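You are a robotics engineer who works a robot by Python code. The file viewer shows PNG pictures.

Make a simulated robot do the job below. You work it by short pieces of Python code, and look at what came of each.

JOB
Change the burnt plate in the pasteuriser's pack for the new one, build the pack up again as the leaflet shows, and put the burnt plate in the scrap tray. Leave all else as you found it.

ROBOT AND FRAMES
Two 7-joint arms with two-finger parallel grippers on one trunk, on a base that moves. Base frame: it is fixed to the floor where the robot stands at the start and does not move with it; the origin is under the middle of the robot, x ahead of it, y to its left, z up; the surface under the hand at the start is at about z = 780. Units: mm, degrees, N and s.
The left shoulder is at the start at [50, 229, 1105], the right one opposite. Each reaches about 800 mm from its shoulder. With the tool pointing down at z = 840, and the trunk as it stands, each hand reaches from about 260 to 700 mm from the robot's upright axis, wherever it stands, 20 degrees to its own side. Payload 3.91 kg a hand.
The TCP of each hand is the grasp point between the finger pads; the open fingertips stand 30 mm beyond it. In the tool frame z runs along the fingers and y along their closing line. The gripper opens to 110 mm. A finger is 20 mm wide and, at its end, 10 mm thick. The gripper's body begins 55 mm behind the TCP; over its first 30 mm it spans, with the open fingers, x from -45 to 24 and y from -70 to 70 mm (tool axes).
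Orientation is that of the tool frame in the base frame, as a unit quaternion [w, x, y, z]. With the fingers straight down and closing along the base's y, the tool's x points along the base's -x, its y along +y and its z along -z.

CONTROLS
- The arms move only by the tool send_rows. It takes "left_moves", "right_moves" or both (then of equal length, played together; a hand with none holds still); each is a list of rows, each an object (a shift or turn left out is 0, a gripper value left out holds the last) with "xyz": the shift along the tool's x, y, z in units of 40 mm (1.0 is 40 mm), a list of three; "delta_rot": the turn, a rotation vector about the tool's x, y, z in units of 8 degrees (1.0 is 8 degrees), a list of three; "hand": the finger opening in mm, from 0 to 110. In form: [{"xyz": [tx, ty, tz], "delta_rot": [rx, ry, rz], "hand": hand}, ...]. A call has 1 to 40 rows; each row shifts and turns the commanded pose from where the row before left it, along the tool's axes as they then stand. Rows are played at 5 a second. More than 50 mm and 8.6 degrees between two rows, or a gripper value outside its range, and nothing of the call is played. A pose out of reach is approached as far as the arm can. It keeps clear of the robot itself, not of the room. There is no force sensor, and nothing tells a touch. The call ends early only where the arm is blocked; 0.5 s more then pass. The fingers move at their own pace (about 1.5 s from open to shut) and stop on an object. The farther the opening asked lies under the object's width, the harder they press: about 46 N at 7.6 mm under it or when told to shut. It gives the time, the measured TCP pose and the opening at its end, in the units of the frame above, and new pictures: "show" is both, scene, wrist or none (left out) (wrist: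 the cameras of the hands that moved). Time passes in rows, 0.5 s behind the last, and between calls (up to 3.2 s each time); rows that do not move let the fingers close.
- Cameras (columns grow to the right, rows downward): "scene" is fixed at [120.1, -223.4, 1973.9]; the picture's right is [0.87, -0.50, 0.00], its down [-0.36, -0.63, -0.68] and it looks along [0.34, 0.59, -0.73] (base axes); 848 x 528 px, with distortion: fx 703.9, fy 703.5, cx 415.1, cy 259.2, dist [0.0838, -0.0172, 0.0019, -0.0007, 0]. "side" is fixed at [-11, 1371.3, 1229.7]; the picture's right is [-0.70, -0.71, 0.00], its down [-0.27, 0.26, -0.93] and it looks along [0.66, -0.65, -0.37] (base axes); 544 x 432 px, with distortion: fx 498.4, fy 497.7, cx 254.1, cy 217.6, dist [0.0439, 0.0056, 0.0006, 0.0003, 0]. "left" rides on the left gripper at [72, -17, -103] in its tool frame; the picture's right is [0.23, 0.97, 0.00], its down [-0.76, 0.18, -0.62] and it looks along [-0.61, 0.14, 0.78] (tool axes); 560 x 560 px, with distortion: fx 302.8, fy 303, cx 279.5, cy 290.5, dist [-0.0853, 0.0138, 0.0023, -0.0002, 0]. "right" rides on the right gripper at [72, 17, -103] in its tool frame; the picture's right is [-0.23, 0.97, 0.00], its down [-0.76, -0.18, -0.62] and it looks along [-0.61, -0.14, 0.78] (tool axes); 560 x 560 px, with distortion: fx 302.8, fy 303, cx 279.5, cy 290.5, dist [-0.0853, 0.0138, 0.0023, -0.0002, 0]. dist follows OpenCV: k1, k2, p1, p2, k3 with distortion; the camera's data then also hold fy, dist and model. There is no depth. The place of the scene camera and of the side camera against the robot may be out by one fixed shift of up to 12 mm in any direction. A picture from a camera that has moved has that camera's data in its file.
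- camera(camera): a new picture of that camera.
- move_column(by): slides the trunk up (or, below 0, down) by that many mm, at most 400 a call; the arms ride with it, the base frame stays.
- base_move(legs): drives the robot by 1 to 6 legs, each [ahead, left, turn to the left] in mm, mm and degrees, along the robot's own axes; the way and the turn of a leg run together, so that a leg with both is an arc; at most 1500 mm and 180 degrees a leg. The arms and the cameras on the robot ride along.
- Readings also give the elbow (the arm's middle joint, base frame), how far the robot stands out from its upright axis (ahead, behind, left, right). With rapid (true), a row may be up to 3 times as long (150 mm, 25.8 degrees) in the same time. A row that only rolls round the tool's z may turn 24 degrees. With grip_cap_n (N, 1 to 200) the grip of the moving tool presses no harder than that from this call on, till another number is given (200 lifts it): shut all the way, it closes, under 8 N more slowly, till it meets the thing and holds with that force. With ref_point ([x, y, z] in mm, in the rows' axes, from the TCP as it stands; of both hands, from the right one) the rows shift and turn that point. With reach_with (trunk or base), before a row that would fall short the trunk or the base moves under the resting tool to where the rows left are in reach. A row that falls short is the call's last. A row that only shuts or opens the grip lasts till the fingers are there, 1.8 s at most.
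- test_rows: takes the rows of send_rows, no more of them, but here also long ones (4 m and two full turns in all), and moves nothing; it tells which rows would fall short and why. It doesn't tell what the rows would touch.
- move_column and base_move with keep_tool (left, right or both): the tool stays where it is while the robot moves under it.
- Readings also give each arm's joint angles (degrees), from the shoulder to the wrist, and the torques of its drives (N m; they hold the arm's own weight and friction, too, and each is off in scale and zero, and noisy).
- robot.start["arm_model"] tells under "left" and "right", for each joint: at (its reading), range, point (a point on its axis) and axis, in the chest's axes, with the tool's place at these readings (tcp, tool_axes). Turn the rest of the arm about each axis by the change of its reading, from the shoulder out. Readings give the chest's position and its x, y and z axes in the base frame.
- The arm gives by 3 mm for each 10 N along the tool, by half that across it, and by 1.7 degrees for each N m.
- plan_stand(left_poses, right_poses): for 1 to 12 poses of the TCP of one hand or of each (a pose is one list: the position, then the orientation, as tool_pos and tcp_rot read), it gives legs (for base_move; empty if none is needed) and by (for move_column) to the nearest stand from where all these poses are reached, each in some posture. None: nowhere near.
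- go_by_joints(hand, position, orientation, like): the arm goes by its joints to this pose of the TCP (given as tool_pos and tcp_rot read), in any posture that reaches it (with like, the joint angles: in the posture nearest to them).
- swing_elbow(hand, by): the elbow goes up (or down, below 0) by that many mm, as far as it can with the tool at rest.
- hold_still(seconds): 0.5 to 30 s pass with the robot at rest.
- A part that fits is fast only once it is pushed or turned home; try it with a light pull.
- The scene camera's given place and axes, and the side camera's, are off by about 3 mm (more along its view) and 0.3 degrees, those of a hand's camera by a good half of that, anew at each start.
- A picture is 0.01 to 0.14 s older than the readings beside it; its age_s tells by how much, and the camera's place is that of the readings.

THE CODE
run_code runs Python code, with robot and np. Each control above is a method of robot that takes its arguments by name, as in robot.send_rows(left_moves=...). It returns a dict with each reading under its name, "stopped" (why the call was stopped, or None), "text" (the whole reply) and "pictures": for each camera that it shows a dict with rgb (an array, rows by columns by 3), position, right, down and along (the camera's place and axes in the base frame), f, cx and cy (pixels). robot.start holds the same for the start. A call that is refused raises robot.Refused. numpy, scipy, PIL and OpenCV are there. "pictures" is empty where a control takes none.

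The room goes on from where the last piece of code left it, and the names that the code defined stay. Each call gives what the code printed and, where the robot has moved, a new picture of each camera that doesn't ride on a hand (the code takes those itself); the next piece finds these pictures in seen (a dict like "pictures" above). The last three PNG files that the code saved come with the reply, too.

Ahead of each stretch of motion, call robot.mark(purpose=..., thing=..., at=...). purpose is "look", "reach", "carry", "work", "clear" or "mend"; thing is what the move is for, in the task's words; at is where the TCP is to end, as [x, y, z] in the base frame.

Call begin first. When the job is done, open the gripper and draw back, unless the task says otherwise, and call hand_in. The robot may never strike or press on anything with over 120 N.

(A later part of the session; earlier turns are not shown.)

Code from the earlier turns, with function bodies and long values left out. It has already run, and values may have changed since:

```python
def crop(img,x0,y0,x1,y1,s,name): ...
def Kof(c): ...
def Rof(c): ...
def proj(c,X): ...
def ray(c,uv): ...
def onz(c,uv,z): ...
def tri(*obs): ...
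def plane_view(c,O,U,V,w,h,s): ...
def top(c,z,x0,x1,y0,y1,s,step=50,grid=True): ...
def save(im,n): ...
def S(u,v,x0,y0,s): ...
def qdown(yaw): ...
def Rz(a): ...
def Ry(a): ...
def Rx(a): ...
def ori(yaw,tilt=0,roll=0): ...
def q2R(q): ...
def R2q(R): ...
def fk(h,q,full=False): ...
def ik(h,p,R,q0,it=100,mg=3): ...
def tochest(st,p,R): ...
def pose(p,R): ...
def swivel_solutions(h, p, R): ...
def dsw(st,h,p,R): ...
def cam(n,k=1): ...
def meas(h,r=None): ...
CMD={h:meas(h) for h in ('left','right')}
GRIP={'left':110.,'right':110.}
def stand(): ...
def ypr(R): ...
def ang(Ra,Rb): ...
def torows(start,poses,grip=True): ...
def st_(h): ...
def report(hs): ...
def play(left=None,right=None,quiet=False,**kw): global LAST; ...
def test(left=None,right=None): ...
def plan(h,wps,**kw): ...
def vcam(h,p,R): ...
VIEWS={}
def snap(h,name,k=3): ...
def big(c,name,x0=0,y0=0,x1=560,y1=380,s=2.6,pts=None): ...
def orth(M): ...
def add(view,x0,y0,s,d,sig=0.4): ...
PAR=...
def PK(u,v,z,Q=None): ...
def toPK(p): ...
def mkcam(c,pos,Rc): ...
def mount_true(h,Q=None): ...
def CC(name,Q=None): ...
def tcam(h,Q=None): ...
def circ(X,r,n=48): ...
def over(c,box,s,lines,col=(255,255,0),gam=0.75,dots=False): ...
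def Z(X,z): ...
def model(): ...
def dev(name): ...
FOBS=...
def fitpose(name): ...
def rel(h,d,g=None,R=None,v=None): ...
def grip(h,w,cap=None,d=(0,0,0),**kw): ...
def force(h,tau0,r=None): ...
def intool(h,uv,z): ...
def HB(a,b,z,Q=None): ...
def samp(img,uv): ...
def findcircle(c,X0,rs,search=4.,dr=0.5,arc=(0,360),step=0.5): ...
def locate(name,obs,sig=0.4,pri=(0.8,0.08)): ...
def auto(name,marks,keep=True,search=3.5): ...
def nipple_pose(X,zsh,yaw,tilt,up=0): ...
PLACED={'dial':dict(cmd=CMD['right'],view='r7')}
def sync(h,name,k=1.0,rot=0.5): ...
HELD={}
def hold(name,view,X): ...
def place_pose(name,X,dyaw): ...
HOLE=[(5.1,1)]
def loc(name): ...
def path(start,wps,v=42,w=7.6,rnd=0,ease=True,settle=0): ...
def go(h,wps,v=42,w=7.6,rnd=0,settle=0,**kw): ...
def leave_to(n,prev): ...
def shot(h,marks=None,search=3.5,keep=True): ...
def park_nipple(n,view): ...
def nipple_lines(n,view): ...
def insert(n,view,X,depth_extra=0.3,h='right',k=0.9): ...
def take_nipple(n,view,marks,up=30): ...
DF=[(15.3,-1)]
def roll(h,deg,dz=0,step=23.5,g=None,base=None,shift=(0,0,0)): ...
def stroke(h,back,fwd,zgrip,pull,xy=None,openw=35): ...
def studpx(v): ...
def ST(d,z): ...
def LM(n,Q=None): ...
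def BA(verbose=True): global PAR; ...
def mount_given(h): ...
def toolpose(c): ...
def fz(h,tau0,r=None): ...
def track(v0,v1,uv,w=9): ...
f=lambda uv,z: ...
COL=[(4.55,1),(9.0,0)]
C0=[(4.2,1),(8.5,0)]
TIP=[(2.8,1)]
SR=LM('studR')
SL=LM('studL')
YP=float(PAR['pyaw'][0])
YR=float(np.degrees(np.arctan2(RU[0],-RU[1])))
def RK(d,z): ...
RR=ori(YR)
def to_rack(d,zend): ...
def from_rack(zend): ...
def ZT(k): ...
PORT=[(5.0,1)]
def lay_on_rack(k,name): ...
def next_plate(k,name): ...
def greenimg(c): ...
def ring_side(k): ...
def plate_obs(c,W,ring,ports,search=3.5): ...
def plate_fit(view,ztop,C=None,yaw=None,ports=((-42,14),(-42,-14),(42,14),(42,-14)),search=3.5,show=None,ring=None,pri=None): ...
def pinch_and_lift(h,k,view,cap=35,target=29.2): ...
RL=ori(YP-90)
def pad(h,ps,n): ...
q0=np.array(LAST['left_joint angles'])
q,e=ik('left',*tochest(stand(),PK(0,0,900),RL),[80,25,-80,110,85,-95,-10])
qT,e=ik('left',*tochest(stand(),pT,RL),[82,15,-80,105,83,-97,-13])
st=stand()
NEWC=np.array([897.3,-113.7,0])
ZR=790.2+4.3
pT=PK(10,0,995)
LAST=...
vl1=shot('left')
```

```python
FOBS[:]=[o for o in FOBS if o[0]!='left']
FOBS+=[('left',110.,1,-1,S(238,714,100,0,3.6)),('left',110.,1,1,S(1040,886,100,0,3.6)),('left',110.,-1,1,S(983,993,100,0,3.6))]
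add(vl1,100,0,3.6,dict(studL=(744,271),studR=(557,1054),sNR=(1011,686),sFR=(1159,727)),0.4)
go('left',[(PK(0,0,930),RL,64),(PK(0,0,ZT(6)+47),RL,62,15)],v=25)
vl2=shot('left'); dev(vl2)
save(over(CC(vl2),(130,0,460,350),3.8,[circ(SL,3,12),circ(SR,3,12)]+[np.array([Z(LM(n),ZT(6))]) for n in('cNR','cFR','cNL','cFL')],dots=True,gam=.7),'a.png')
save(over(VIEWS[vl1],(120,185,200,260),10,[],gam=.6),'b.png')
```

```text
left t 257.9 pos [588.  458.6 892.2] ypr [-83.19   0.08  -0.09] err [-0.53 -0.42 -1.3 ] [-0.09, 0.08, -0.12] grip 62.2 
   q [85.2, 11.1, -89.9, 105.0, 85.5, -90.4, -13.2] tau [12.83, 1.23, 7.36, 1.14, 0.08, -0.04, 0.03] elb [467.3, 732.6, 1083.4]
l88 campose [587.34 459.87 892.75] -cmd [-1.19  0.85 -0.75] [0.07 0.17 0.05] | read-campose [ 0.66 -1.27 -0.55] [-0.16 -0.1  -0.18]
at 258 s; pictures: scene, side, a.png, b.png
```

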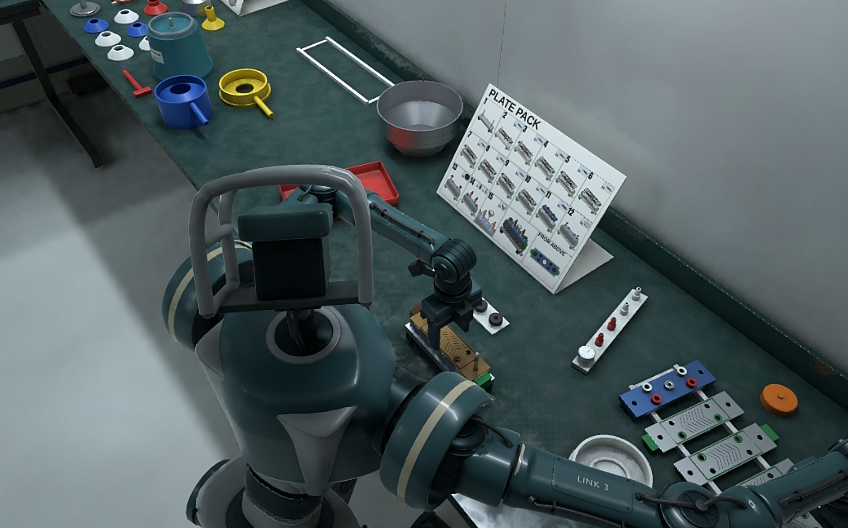

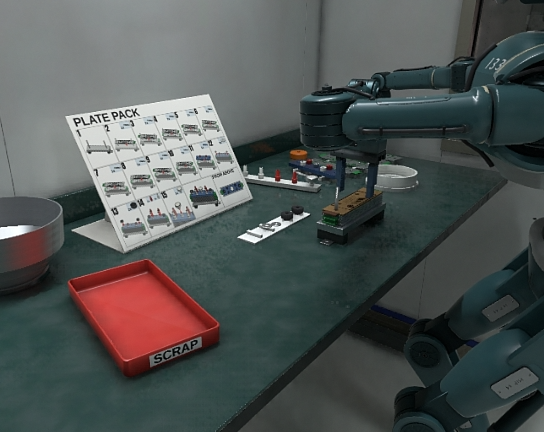

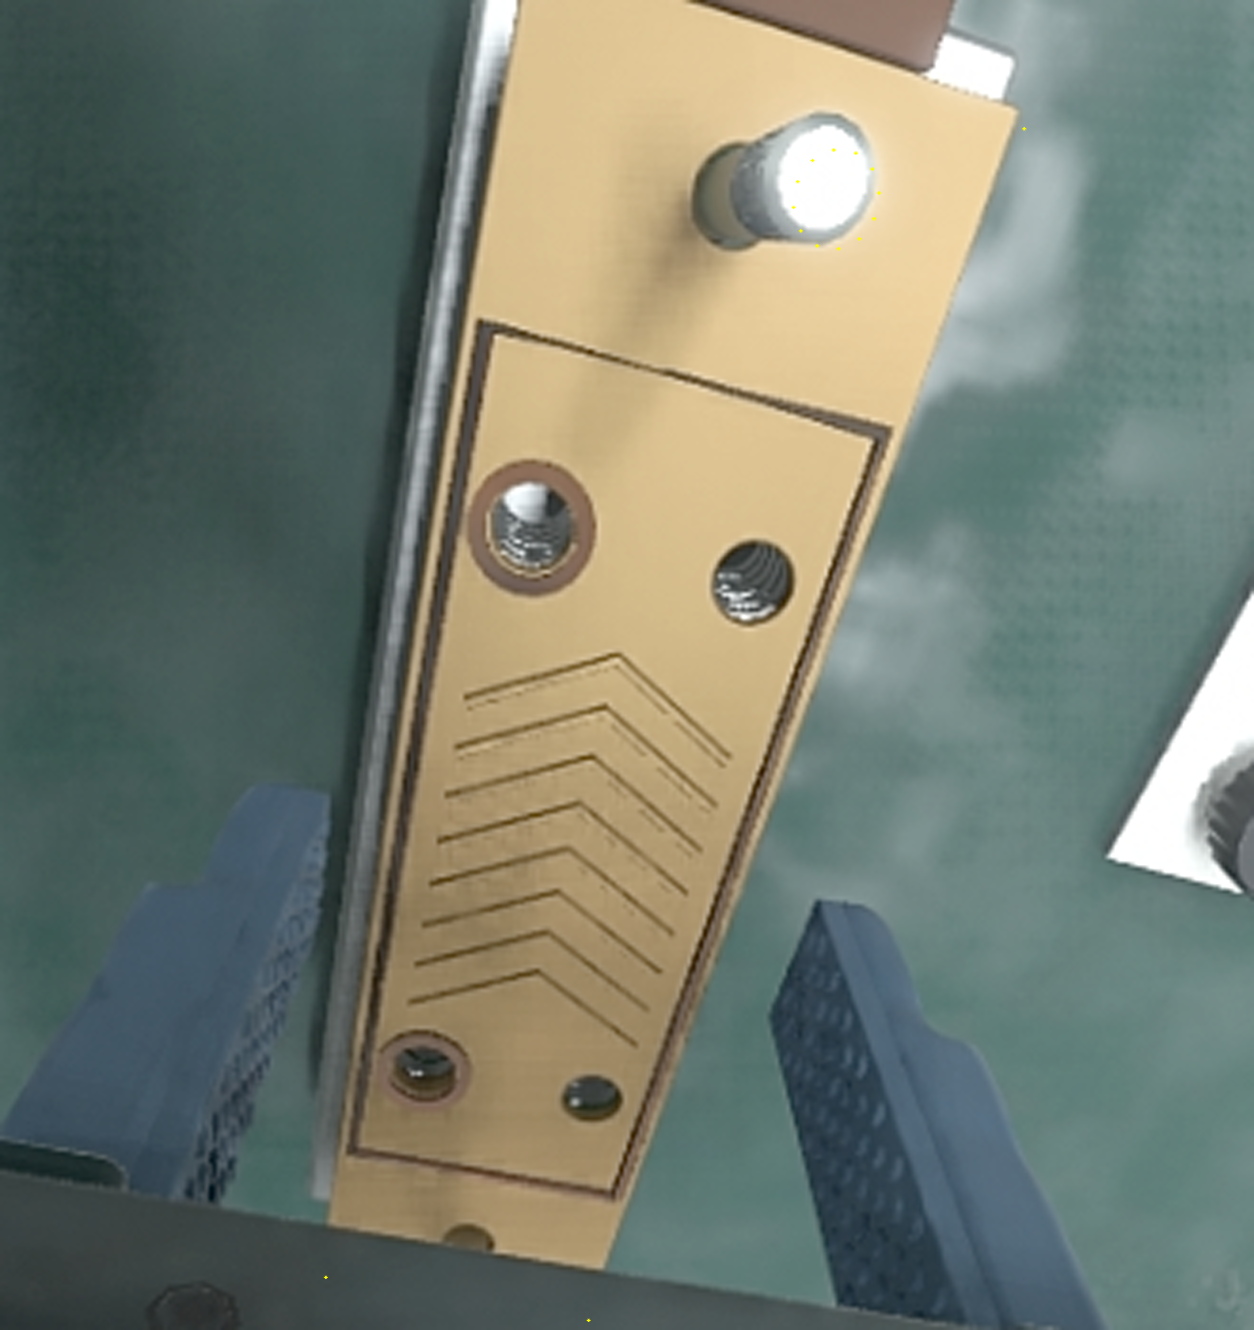

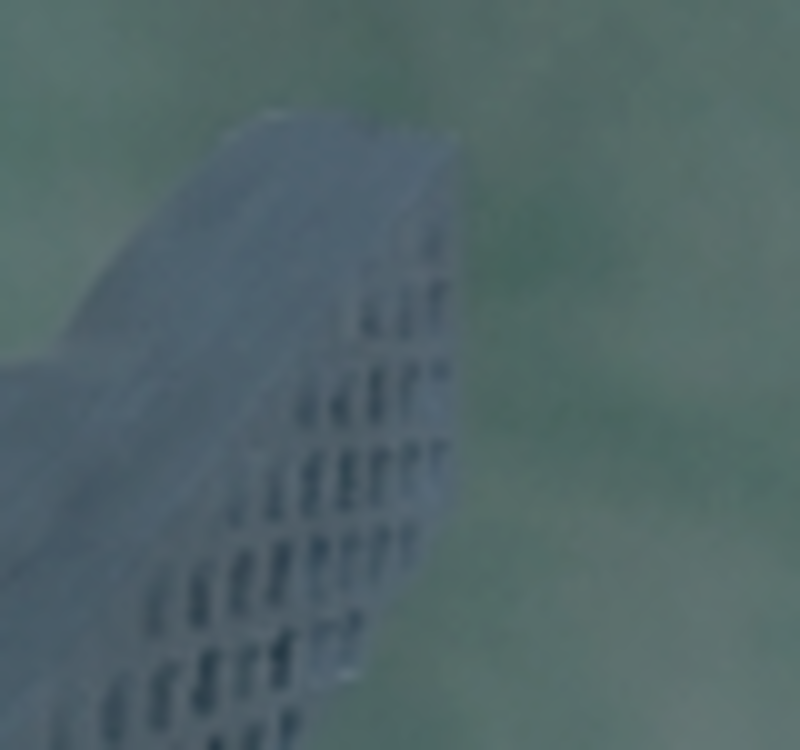

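```python
FOBS+=[('left',62.,1,-1,S(329,795,130,0,3.8)),('left',62.,1,1,S(818,900,130,0,3.8)),('left',62.,-1,1,S(769,1021,130,0,3.8)),('left',110.,1,-1,S(462,133,120,185,10))]
add(vl2,130,0,3.8,dict(studL=(826,178),sNR=(1107,857)),0.4)
MG={h:mount_given(h) for h in('left','right')}; print(MG['left'][0],MG['left'][2]); BA(False); print(PAR['left'],PAR['fin'],PAR['right'],PAR['cz'],PAR['px'],PAR['py'],PAR['pyaw'],PAR['sz'])
for h in('left','right'):
    tc=tcam(h); f=PAR['fin']; print(h,[(proj(tc,[sx*f[0],sy*(w/2+f[1]),f[2]])[0]-uv).round(1).tolist() for hh,w,sx,sy,uv in FOBS if hh==h], mount_true(h)[0])
_plate_obs=plate_obs
def plate_obs(c,W,ring,ports,search=3.5):
    if not BURNT: return _plate_obs(c,W,ring,ports,search)
    obs=[]
    for u,v_ in ports:
        if v_==ring: X0=W(u,v_)+[0,0,0.6]; X,s=findcircle(c,X0,[(7.5,1)],search,dr=0.5)
        else: X0=W(u,v_); X,s=findcircle(c,X0,[(5.0,0)],search,dr=0.45)
        obs.append((X0,proj(c,X)[0])); print('  ',(u,v_),(X-X0)[:2],round(s,2),end='')
    print(); return obs
BURNT=True
plate_fit(vl1,ZT(6)); plate_fit(vl2,ZT(6),show='a.png')
```

```text
[  72.05  -16.99 -103.04] [0.46 0.45 0.45]
[ 1.04  0.83 -0.89  0.1   0.21 -0.05] [ 9.67  0.9  30.03] [ 1.2   0.88  0.51 -0.01 -0.06  0.09] [874.6] [588.4] [458.96] [6.95] [898.34]
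left [[-0.4, 0.4], [-0.1, 0.2], [0.5, 0.1], [0.4, -0.2], [-0.2, -0.4], [0.0, -1.2], [-0.4, 0.5]] [  73.09  -16.15 -103.92]
right [[-0.2, -0.2], [0.5, 0.7], [-1.1, 0.0], [-0.3, 0.4], [-0.2, -0.2], [-0.3, 0.4], [-0.3, 0.3], [-0.3, 0.0], [-0.1, -0.5], [0.4, -0.3]] [  73.6    17.75 -102.55]
   (-42, 14) [-0.2 -0.2] 2.02   (-42, -14) [-0.3  0.1] 1.37   (42, 14) [-0.1 -0.1] 2.31   (42, -14) [-0.2 -0.1] 2.24
l87 tool [587.61 469.28 994.82] [-83.06   0.    -0.02] shift [0.74 0.2  0.07] -cmd [ 0.28  0.34 -0.18] res px [0.0, -0.1, 0.0, 0.2, -0.1, -0.0, 0.1, -0.0]
  plate centre in tool [-10.34  -0.42 148.32]
   (-42, 14) [ 0.  -0.7] 2.38   (-42, -14) [-0.5  0.1] 1.68   (42, 14) [ 0.  -0.4] 2.93   (42, -14) [-0.2 -0.3] 2.01
l88 tool [588.32 458.91 892.8 ] [-83.02   0.01  -0.13] shift [ 0.66 -0.12  0.26] -cmd [-0.21 -0.1  -0.7 ] res px [-0.2, -0.4, 0.2, 0.7, -0.1, -0.2, 0.1, 0.1]
  plate centre in tool [ 0.04  0.19 46.3 ]
at 258 s; pictures: a.png
```

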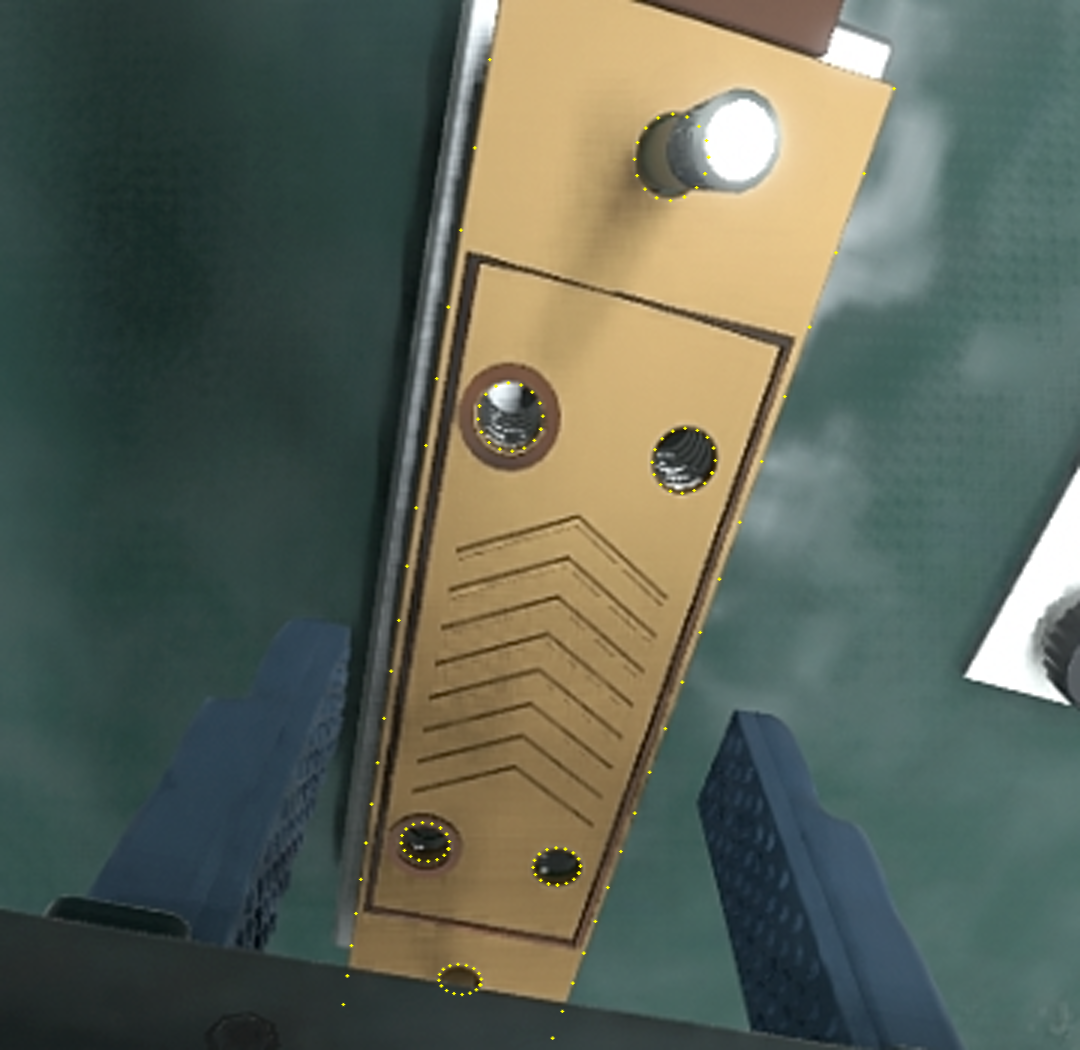

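```python
SR=LM('studR'); SL=LM('studL')
sync('left',vl2,0.85)
go('left',[(PK(0,0,ZT(6)+29.6+0.3),RL,61)],v=6)
v=shot('left'); plate_fit(v,ZT(6))
robot.mark(purpose='carry',thing='the burnt plate',at=[602,1000,816])
va,vb=pinch_and_lift('left',6,v,cap=40,target=29.6); BURNT=False
```

```text
left t 259.0 pos [588.4 457.3 877.3] ypr [-83.03  -0.09  -0.08] err [ 0.   -1.66  0.9 ] [0.08, 0.09, 0.04] grip 61.3 
   q [83.7, 11.0, -91.3, 104.5, 83.6, -89.1, -13.4] tau [12.97, 0.46, 7.23, 1.23, 0.05, -0.03, 0.01] elb [469.4, 733.8, 1072.8]
   (-42, 14) [-0.3 -0.5] 2.34   (-42, -14) [-0.7  0.5] 1.56   (42, 14) [-0.3 -0.1] 2.93   (42, -14) [-0.4 -0.2] 1.97
l89 tool [588.96 458.38 876.59] [-83.06   0.03  -0.09] shift [ 0.49  0.61 -0.36] -cmd [ 0.56 -0.58  0.19] res px [-0.0, -0.5, 0.1, 0.9, -0.2, 0.1, 0.1, -0.2]
  plate centre in tool [ 0.65 -0.44 30.09]
corr (tool) [ 0.64 -0.48  0.49]
width 51.2
   (-42, 14) [-0.8  0.1] 2.39   (-42, -14) [-1.1  1. ] 1.57   (42, 14) [-0.7  0.3] 2.9   (42, -14) [-0.9  0.3] 1.97
l90 tool [588.47 458.86 875.44] [-83.07   0.08  -0.1 ] shift [ 0.42 -0.21 -0.08] -cmd [ 0.46 -0.05 -0.46] res px [-0.0, -0.4, 0.1, 0.8, -0.3, -0.1, 0.2, -0.0]
  plate centre in tool [ 0.15 -0.01 28.94]
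left t 261.1 pos [588.2 459.  887.7] ypr [-83.19  -0.08   0.09] err [0.18 0.09 0.79] [0.09, -0.08, -0.12] grip 51.2 
   q [84.5, 11.2, -90.3, 104.9, 84.6, -90.1, -13.3] tau [13.89, 0.25, 7.3, 1.25, 0.11, -0.07, 0.06] elb [466.6, 734.1, 1078.4]
fz 1.4686380520927913
at 261 s; pictures: scene, side, a.png, b.png
```

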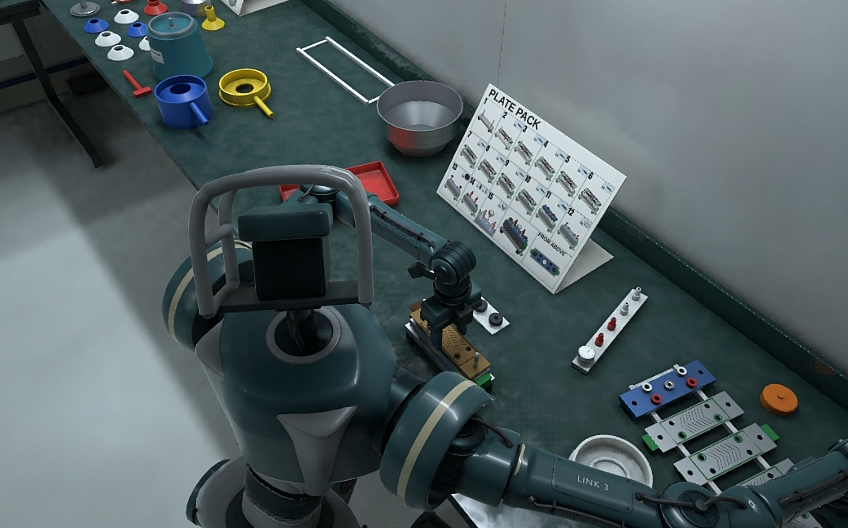

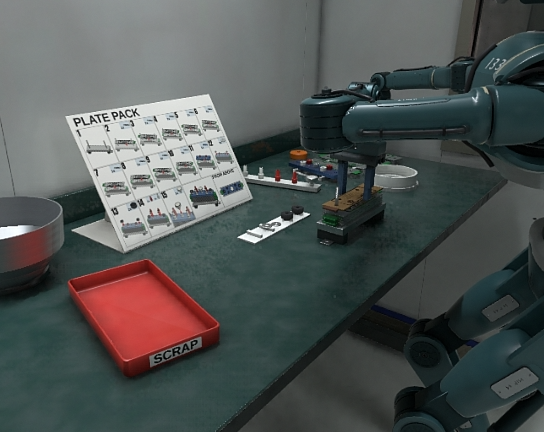

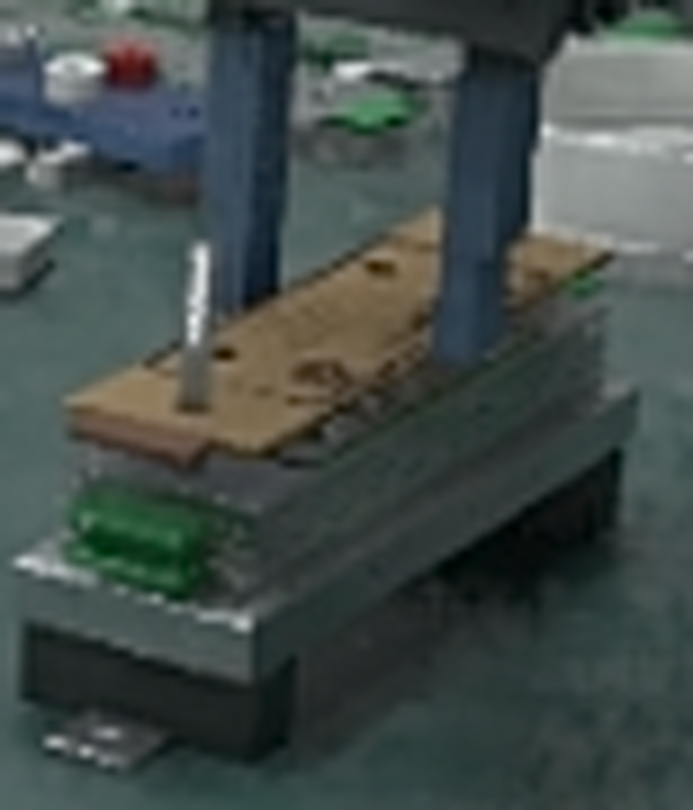

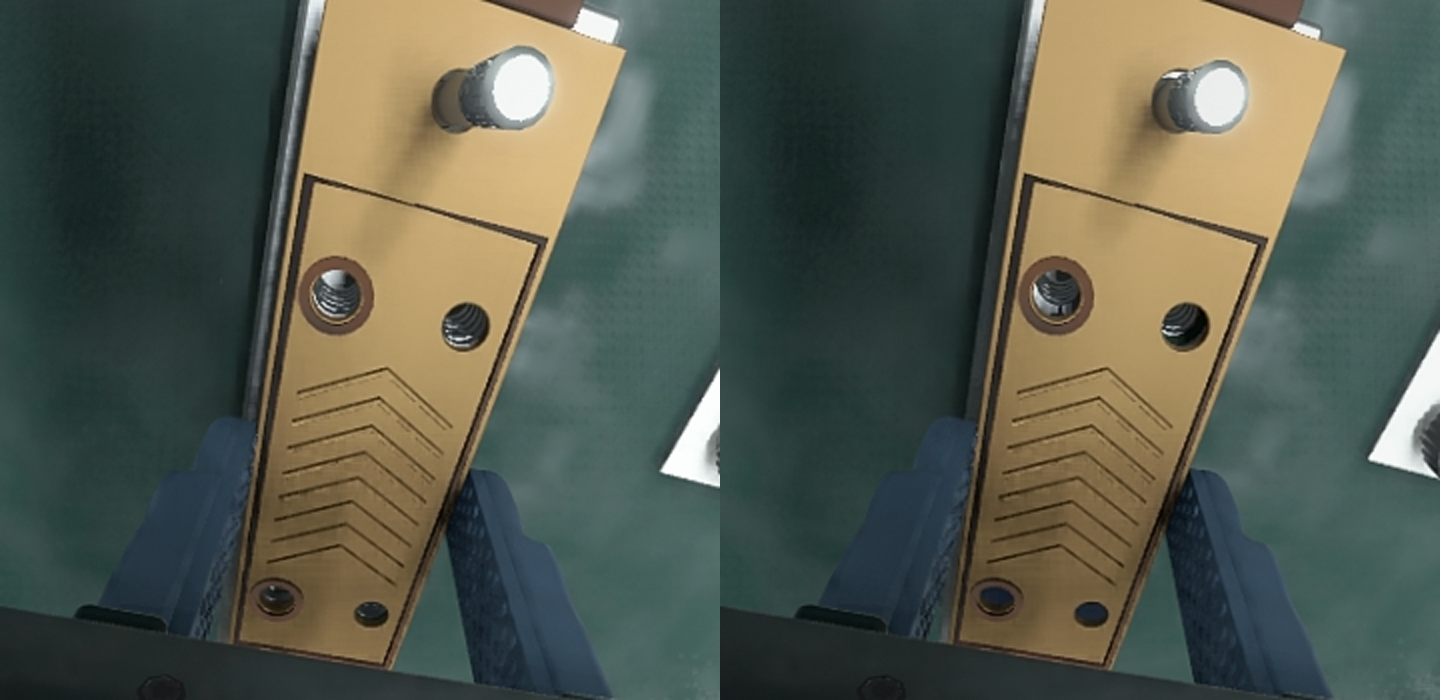

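```python
TRC=np.array([614,1013,0.]); RT=ori(-9.7); TR=TRC+Rz(-9.7)@[-4,-14,0]
WAIT=Z(TRC+Rz(-9.7)@[-30,-25,0],925)
wps=[(Z(CMD['left'][0],936),None,None,8),(Z(CMD['left'][0],958),None,None,20),(np.array([560,620,965.]),ori(-62)),(WAIT+[-5,-60,25],ori(-15)),(WAIT,RT)]
pl=plan('left',wps,rnd=0.8)
print(TR,WAIT,dsw(stand(),'left',WAIT,RT),dsw(stand(),'left',Z(TR,816),RT))
print(len(pl),robot.test_rows(left_moves=torows(st_('left'),pl+path(pl[-1],[(Z(TR,860),RT),(Z(TR,815),RT)])))['text'])
play(left=pl)
vw=shot('left'); 
v=shot('right'); plate_fit(v,ZR,C=NEWC,yaw=YR-90,ring=-14,search=5,show='a.png')
save(over(VIEWS[vw],(0,0,560,350),2,[]),'b.png')
```

```text
[607.7  999.87   0.  ] [580.22 993.41 925.  ] 566.0005622889225 598.0995860229955
22 every row is in reach
left t 265.9 pos [578.6 994.6 925.4] ypr [-9.76  0.1   0.12] err [-1.62  1.19  0.4 ] [0.1, -0.12, -0.06] grip 51.2 
   q [87.3, 50.0, -83.3, 52.4, 85.8, -92.4, -31.4] tau [15.27, 2.12, 6.02, 1.4, -0.03, 0.05, 0.09] elb [307.9, 862.6, 1104.7]
   (-42, 14) [-1.7  0.2] 3.14   (-42, -14) [-1.4  0.1] 5.69   (42, 14) [-2.   0.3] 1.88   (42, -14) [-1.6 -0.1] 4.34
r93 tool [ 898.24 -115.44  845.58] [-4.01  0.11 -0.18] shift [ 1.43 -0.28  0.21] -cmd [ 0.94 -1.74  2.58] res px [0.1, 0.4, -0.1, -0.2, -0.2, 0.3, 0.1, -0.3]
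  plate centre in tool [ 1.16  1.83 51.07]
at 266 s; pictures: scene, side, a.png, b.png
```

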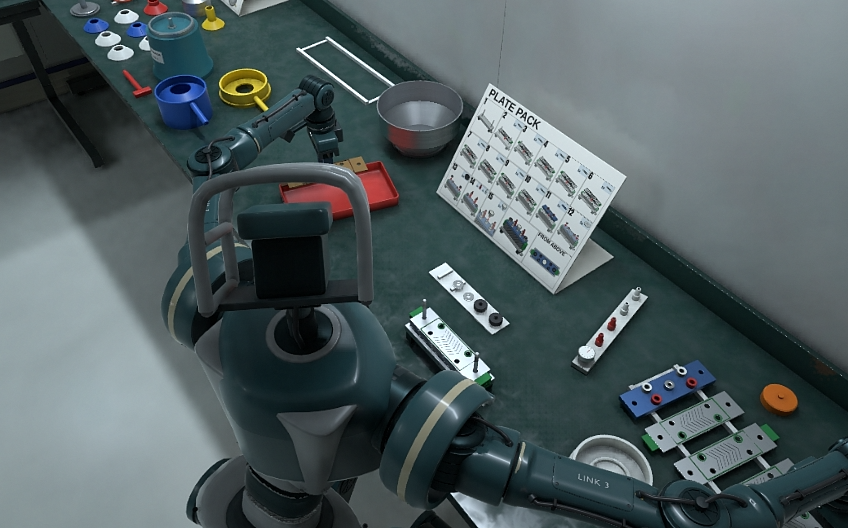

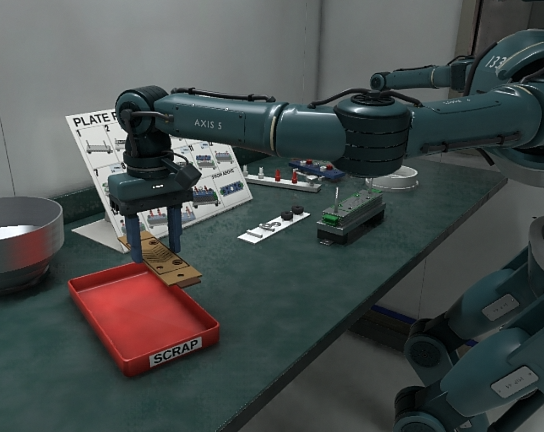

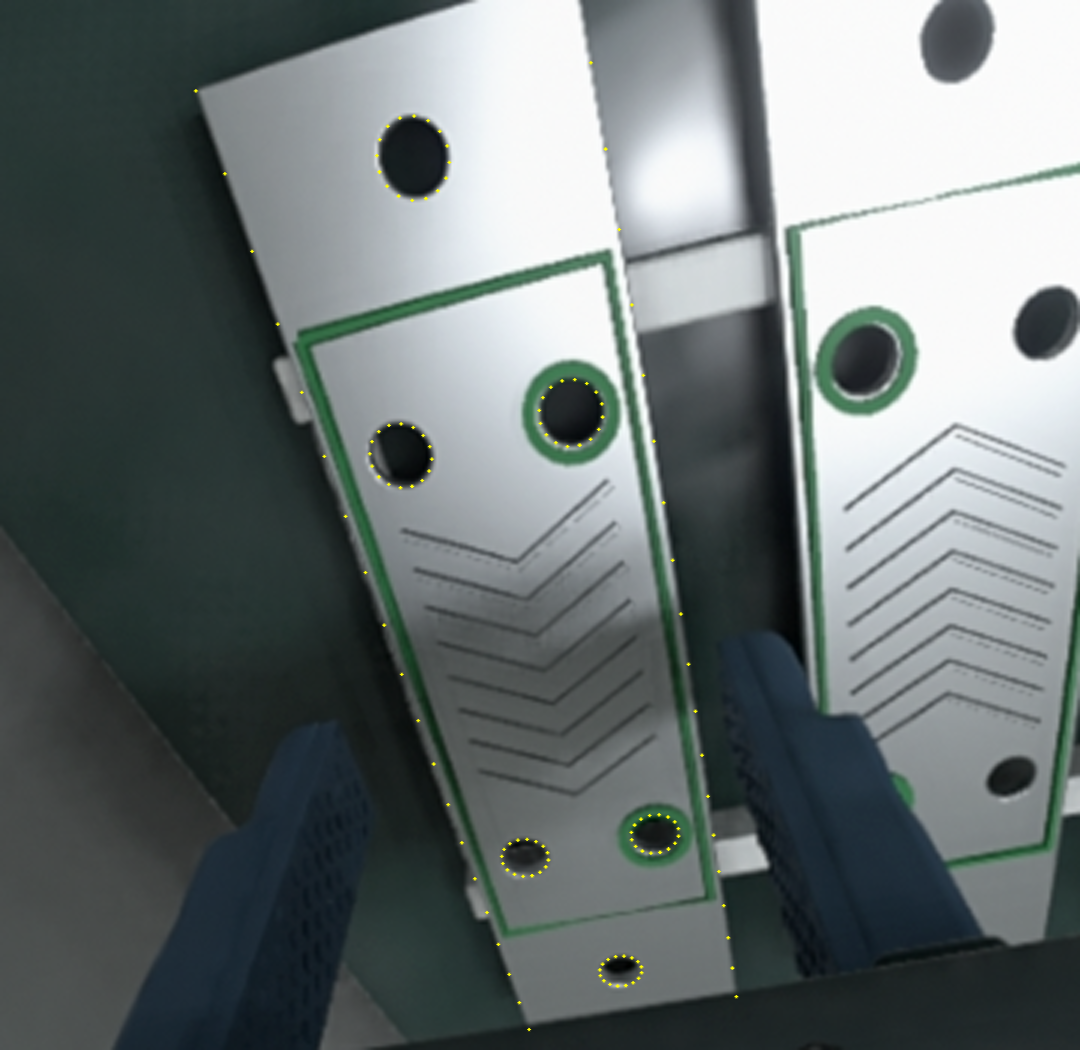

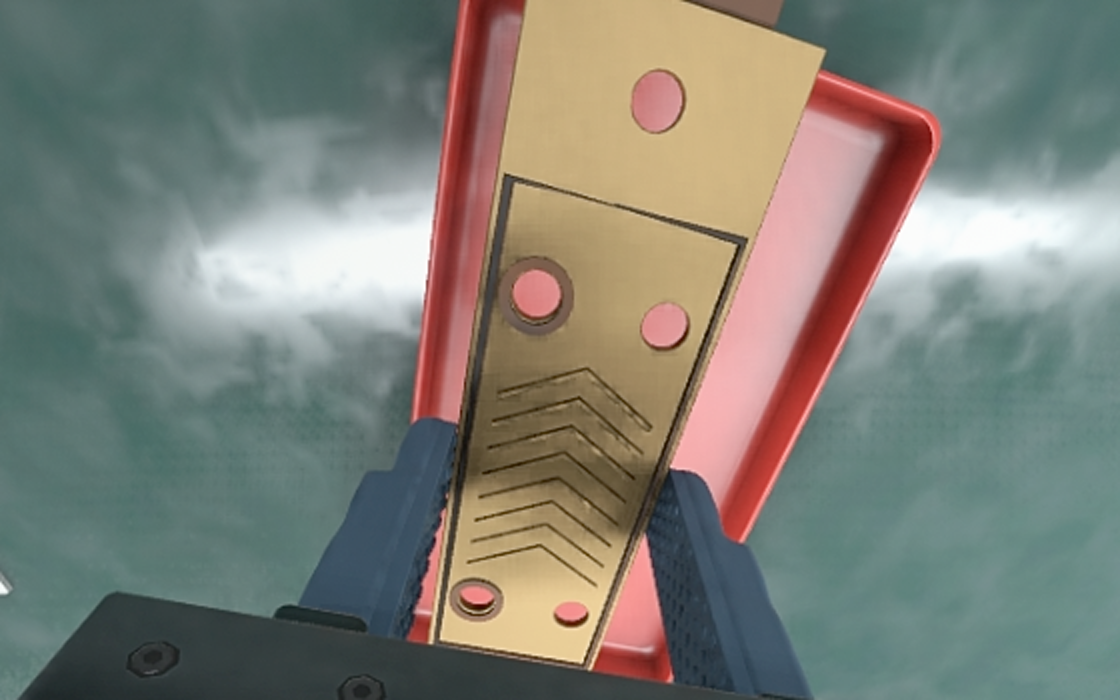

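```python
import inspect
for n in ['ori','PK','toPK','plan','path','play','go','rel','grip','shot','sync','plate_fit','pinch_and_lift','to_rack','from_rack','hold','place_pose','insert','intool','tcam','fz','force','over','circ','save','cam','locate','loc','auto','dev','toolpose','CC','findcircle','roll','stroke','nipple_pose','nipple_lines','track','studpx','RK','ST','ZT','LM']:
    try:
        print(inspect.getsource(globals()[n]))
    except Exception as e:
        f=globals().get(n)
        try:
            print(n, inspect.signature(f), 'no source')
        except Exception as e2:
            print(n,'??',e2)
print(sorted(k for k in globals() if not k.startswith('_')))
```

```text
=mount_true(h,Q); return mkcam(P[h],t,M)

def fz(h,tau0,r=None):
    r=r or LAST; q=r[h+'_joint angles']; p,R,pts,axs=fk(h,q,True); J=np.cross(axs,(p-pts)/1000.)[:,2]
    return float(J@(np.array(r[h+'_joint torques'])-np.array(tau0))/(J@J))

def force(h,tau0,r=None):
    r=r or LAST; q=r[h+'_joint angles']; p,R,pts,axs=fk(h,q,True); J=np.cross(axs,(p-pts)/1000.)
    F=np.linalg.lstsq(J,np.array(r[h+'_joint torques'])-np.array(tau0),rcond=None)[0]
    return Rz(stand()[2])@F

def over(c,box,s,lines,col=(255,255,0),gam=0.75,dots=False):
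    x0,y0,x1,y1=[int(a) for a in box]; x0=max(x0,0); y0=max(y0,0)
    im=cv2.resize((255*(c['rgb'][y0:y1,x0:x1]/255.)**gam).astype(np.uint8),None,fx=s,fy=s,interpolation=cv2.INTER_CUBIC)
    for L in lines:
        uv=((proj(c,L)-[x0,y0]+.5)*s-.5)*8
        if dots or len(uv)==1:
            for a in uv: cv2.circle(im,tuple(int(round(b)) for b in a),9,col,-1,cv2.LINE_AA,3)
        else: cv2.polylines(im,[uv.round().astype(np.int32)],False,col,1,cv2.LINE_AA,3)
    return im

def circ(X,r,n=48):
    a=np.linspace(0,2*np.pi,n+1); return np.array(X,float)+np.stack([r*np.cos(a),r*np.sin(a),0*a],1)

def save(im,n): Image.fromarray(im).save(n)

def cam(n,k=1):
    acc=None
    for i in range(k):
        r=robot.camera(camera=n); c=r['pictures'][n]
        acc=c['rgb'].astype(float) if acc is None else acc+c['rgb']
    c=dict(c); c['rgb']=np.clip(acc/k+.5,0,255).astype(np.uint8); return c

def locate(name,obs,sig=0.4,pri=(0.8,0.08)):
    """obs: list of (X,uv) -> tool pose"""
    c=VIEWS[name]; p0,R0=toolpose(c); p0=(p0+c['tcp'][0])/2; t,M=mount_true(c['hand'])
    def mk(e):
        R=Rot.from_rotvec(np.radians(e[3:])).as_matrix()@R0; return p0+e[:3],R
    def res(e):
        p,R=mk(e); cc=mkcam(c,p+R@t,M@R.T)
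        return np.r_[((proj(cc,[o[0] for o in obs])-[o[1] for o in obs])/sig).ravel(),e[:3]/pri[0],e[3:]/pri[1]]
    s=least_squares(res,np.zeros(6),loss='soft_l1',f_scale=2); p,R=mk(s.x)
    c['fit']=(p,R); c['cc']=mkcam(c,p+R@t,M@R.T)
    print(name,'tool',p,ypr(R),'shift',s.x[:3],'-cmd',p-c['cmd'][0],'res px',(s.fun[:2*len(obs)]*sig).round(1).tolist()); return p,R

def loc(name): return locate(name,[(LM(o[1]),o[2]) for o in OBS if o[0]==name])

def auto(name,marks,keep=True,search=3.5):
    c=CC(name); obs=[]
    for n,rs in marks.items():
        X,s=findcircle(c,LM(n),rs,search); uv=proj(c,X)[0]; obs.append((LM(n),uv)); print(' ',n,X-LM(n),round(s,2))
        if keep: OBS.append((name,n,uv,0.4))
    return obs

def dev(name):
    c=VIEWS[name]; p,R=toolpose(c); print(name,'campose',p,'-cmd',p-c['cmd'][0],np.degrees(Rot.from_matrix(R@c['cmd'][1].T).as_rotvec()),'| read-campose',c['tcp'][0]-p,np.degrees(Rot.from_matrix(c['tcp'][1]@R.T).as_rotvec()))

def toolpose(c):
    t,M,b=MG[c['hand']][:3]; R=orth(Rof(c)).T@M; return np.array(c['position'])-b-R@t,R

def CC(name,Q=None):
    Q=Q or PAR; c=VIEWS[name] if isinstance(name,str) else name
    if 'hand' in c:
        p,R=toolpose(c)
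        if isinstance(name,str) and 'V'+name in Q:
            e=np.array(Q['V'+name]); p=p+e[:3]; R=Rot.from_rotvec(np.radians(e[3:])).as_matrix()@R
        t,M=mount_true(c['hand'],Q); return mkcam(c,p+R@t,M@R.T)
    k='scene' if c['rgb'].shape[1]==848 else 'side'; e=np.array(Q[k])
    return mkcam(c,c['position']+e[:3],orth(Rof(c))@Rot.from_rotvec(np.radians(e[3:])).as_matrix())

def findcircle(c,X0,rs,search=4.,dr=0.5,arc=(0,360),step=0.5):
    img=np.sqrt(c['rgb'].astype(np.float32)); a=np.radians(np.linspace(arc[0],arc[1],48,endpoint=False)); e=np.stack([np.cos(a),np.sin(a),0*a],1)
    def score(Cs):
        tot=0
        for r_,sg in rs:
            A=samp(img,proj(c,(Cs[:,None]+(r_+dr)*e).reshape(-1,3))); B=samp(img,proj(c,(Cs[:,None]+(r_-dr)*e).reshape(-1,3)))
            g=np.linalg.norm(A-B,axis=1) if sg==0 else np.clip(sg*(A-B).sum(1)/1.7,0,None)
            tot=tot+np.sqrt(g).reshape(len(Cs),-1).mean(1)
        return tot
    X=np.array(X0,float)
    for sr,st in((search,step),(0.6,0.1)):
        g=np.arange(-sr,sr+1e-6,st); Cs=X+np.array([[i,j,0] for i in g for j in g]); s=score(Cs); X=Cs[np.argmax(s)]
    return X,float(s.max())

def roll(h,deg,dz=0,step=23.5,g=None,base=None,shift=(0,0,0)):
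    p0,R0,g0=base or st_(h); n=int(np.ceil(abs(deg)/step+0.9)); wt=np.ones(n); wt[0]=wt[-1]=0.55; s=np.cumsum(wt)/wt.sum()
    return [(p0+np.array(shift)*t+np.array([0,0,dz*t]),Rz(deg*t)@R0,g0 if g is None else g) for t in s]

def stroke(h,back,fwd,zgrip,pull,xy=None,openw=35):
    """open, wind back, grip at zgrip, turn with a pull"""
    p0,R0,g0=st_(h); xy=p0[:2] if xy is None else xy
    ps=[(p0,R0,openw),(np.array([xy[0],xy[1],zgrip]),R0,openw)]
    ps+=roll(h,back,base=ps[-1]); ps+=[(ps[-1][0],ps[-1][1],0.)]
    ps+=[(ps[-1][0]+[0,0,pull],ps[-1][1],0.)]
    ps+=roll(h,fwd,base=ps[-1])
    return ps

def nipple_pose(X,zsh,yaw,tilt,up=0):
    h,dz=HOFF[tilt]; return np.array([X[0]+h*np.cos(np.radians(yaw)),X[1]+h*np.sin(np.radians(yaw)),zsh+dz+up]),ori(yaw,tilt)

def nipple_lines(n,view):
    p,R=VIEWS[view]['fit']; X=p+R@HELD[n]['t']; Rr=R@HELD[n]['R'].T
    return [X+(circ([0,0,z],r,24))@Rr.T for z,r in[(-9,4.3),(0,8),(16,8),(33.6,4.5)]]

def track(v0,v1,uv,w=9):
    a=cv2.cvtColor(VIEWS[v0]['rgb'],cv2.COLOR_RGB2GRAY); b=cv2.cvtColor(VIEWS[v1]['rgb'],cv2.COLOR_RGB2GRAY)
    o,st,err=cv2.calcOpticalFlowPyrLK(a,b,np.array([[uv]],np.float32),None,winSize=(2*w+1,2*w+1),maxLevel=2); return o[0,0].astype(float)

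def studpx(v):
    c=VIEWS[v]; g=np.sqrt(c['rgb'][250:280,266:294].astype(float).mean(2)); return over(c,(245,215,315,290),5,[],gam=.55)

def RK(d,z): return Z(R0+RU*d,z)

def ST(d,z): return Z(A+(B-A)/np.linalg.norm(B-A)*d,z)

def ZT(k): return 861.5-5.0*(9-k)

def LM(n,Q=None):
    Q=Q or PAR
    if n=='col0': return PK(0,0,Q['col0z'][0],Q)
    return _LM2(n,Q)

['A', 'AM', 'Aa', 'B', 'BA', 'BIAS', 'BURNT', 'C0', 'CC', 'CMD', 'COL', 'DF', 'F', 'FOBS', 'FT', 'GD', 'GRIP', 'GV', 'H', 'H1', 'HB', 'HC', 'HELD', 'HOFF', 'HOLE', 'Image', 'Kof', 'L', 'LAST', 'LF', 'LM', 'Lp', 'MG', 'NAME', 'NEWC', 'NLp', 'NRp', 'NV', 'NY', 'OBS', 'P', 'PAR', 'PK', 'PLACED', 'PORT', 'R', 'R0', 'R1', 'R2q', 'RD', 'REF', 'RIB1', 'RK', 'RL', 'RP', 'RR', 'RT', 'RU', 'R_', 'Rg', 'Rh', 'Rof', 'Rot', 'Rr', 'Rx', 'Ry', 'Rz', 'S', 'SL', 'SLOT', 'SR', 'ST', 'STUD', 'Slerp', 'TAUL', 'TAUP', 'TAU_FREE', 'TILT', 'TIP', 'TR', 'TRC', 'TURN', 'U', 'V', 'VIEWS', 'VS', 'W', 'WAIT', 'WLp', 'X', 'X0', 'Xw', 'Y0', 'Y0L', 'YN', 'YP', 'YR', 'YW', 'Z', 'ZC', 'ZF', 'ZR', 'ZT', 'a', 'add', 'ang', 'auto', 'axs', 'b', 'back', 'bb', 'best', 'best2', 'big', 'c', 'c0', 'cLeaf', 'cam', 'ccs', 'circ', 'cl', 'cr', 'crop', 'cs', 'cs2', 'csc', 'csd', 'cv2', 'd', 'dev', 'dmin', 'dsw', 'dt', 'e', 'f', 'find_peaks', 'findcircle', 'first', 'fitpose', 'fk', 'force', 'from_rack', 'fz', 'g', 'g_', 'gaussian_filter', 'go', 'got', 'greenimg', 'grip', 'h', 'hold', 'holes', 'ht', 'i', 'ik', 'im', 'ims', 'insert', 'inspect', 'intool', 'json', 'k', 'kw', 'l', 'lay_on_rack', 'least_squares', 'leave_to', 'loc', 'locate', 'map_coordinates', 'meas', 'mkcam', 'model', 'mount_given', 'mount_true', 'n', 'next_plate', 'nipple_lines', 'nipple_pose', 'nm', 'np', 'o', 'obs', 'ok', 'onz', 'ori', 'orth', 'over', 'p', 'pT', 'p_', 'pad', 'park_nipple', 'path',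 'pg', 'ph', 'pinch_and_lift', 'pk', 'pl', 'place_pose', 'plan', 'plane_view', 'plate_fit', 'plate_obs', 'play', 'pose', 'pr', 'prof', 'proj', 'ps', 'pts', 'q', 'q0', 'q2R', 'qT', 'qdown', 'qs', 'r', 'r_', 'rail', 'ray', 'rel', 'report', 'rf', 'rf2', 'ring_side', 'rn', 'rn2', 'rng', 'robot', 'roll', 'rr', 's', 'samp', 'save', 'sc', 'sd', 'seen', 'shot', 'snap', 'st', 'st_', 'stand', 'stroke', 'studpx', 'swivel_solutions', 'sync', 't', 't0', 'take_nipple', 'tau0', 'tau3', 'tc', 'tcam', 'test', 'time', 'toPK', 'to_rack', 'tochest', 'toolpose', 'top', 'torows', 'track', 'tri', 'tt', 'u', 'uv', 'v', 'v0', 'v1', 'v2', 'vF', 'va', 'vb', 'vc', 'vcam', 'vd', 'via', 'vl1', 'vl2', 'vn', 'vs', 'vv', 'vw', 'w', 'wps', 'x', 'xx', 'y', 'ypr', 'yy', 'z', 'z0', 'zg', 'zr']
at 266 s; pictures: none, as the robot has not moved
```

```python
print(v, BURNT, CMD['right'][0], ypr(CMD['right'][1]), GRIP, NEWC, ZR, YR, YP)
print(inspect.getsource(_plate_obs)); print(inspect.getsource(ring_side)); print(TIP, COL, C0, HOLE, PORT, DF)
print(PLACED.keys()); 
for k in PLACED: print(k, PLACED[k]['cmd'][0], PLACED[k]['read'][0], PLACED[k]['view'])
save(over(VIEWS[v],(0,0,560,560),2,[]),'a.png')
save(over(cam('scene',2),(0,0,848,528),2,[]),'b.png')
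save(over(cam('side',2),(0,0,544,432),2,[]),'c.png')
```

```text
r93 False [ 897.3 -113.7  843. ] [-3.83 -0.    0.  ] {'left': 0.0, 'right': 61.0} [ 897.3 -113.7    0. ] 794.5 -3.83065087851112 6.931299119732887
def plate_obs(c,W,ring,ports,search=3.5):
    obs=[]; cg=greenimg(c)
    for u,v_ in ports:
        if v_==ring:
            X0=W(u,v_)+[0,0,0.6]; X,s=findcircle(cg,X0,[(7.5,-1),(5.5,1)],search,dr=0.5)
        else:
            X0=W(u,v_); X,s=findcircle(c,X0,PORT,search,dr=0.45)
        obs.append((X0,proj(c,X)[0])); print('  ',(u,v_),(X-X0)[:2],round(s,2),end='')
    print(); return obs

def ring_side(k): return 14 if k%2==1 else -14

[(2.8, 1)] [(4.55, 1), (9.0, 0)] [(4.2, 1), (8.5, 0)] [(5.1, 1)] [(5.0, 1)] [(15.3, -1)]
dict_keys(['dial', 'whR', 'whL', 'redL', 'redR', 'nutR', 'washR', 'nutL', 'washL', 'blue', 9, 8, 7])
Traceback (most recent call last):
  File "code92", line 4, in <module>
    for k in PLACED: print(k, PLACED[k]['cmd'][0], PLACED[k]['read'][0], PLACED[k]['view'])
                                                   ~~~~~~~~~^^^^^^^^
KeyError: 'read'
at 266 s; pictures: none, as the robot has not moved
```

```python
for k in PLACED: print(k, {a:(np.round(b[0],1) if isinstance(b,tuple) else b) for a,b in PLACED[k].items()})
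print(HELD.keys())
save(over(VIEWS[v],(0,0,560,560),2,[]),'a.png')
save(over(cam('scene',2),(0,0,848,528),2,[]),'b.png')
save(over(cam('side',2),(0,0,544,432),2,[]),'c.png')
```

```text
dial {'cmd': array([823.9, 319.3, 834.5]), 'view': 'r7'}
whR {'cmd': array([1010.1,  384.7,  827. ]), 'fit': array([1010.4,  385.2,  826.7])}
whL {'cmd': array([965.7, 369.8, 827.3]), 'fit': None}
redL {'cmd': array([922.3, 353.3, 828.7]), 'fit': array([920.3, 352.5, 829.7])}
redR {'cmd': array([874.2, 334.8, 827.5]), 'fit': array([874.4, 334.7, 826.9])}
nutR {'cmd': array([725.9, 490.4, 817.7]), 'read': array([727.9, 492.5, 819.8]), 'view': 'r40'}
washR {'cmd': array([711.9, 615.2, 820.9]), 'read': array([712.9, 614.3, 822.4]), 'view': 'r47'}
nutL {'cmd': array([720.3, 538.3, 819.7]), 'read': array([720. , 536.5, 819. ]), 'view': 'r57'}
washL {'cmd': array([715.6, 579.2, 815.2]), 'read': array([716.7, 578.7, 815.6]), 'view': 'r62'}
blue {'cmd': array([916.6, 185.4, 818.7]), 'read': array([916. , 186.5, 821.6]), 'view': 'r68'}
9 {'cmd': array([911.6, 110.6, 822.3]), 'read': array([913.8, 111.9, 824.7]), 'view': 'r74'}
8 {'cmd': array([906.6,  35.8, 823.4]), 'read': array([908.2,  36.2, 823.7]), 'view': 'r80'}
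7 {'cmd': array([901.6, -39. , 819.6]), 'read': array([901.8, -39.9, 823.3]), 'view': 'r86'}
dict_keys(['whR', 'whL', 'redL', 'redR'])
at 266 s; pictures: a.png, b.png, c.png
```

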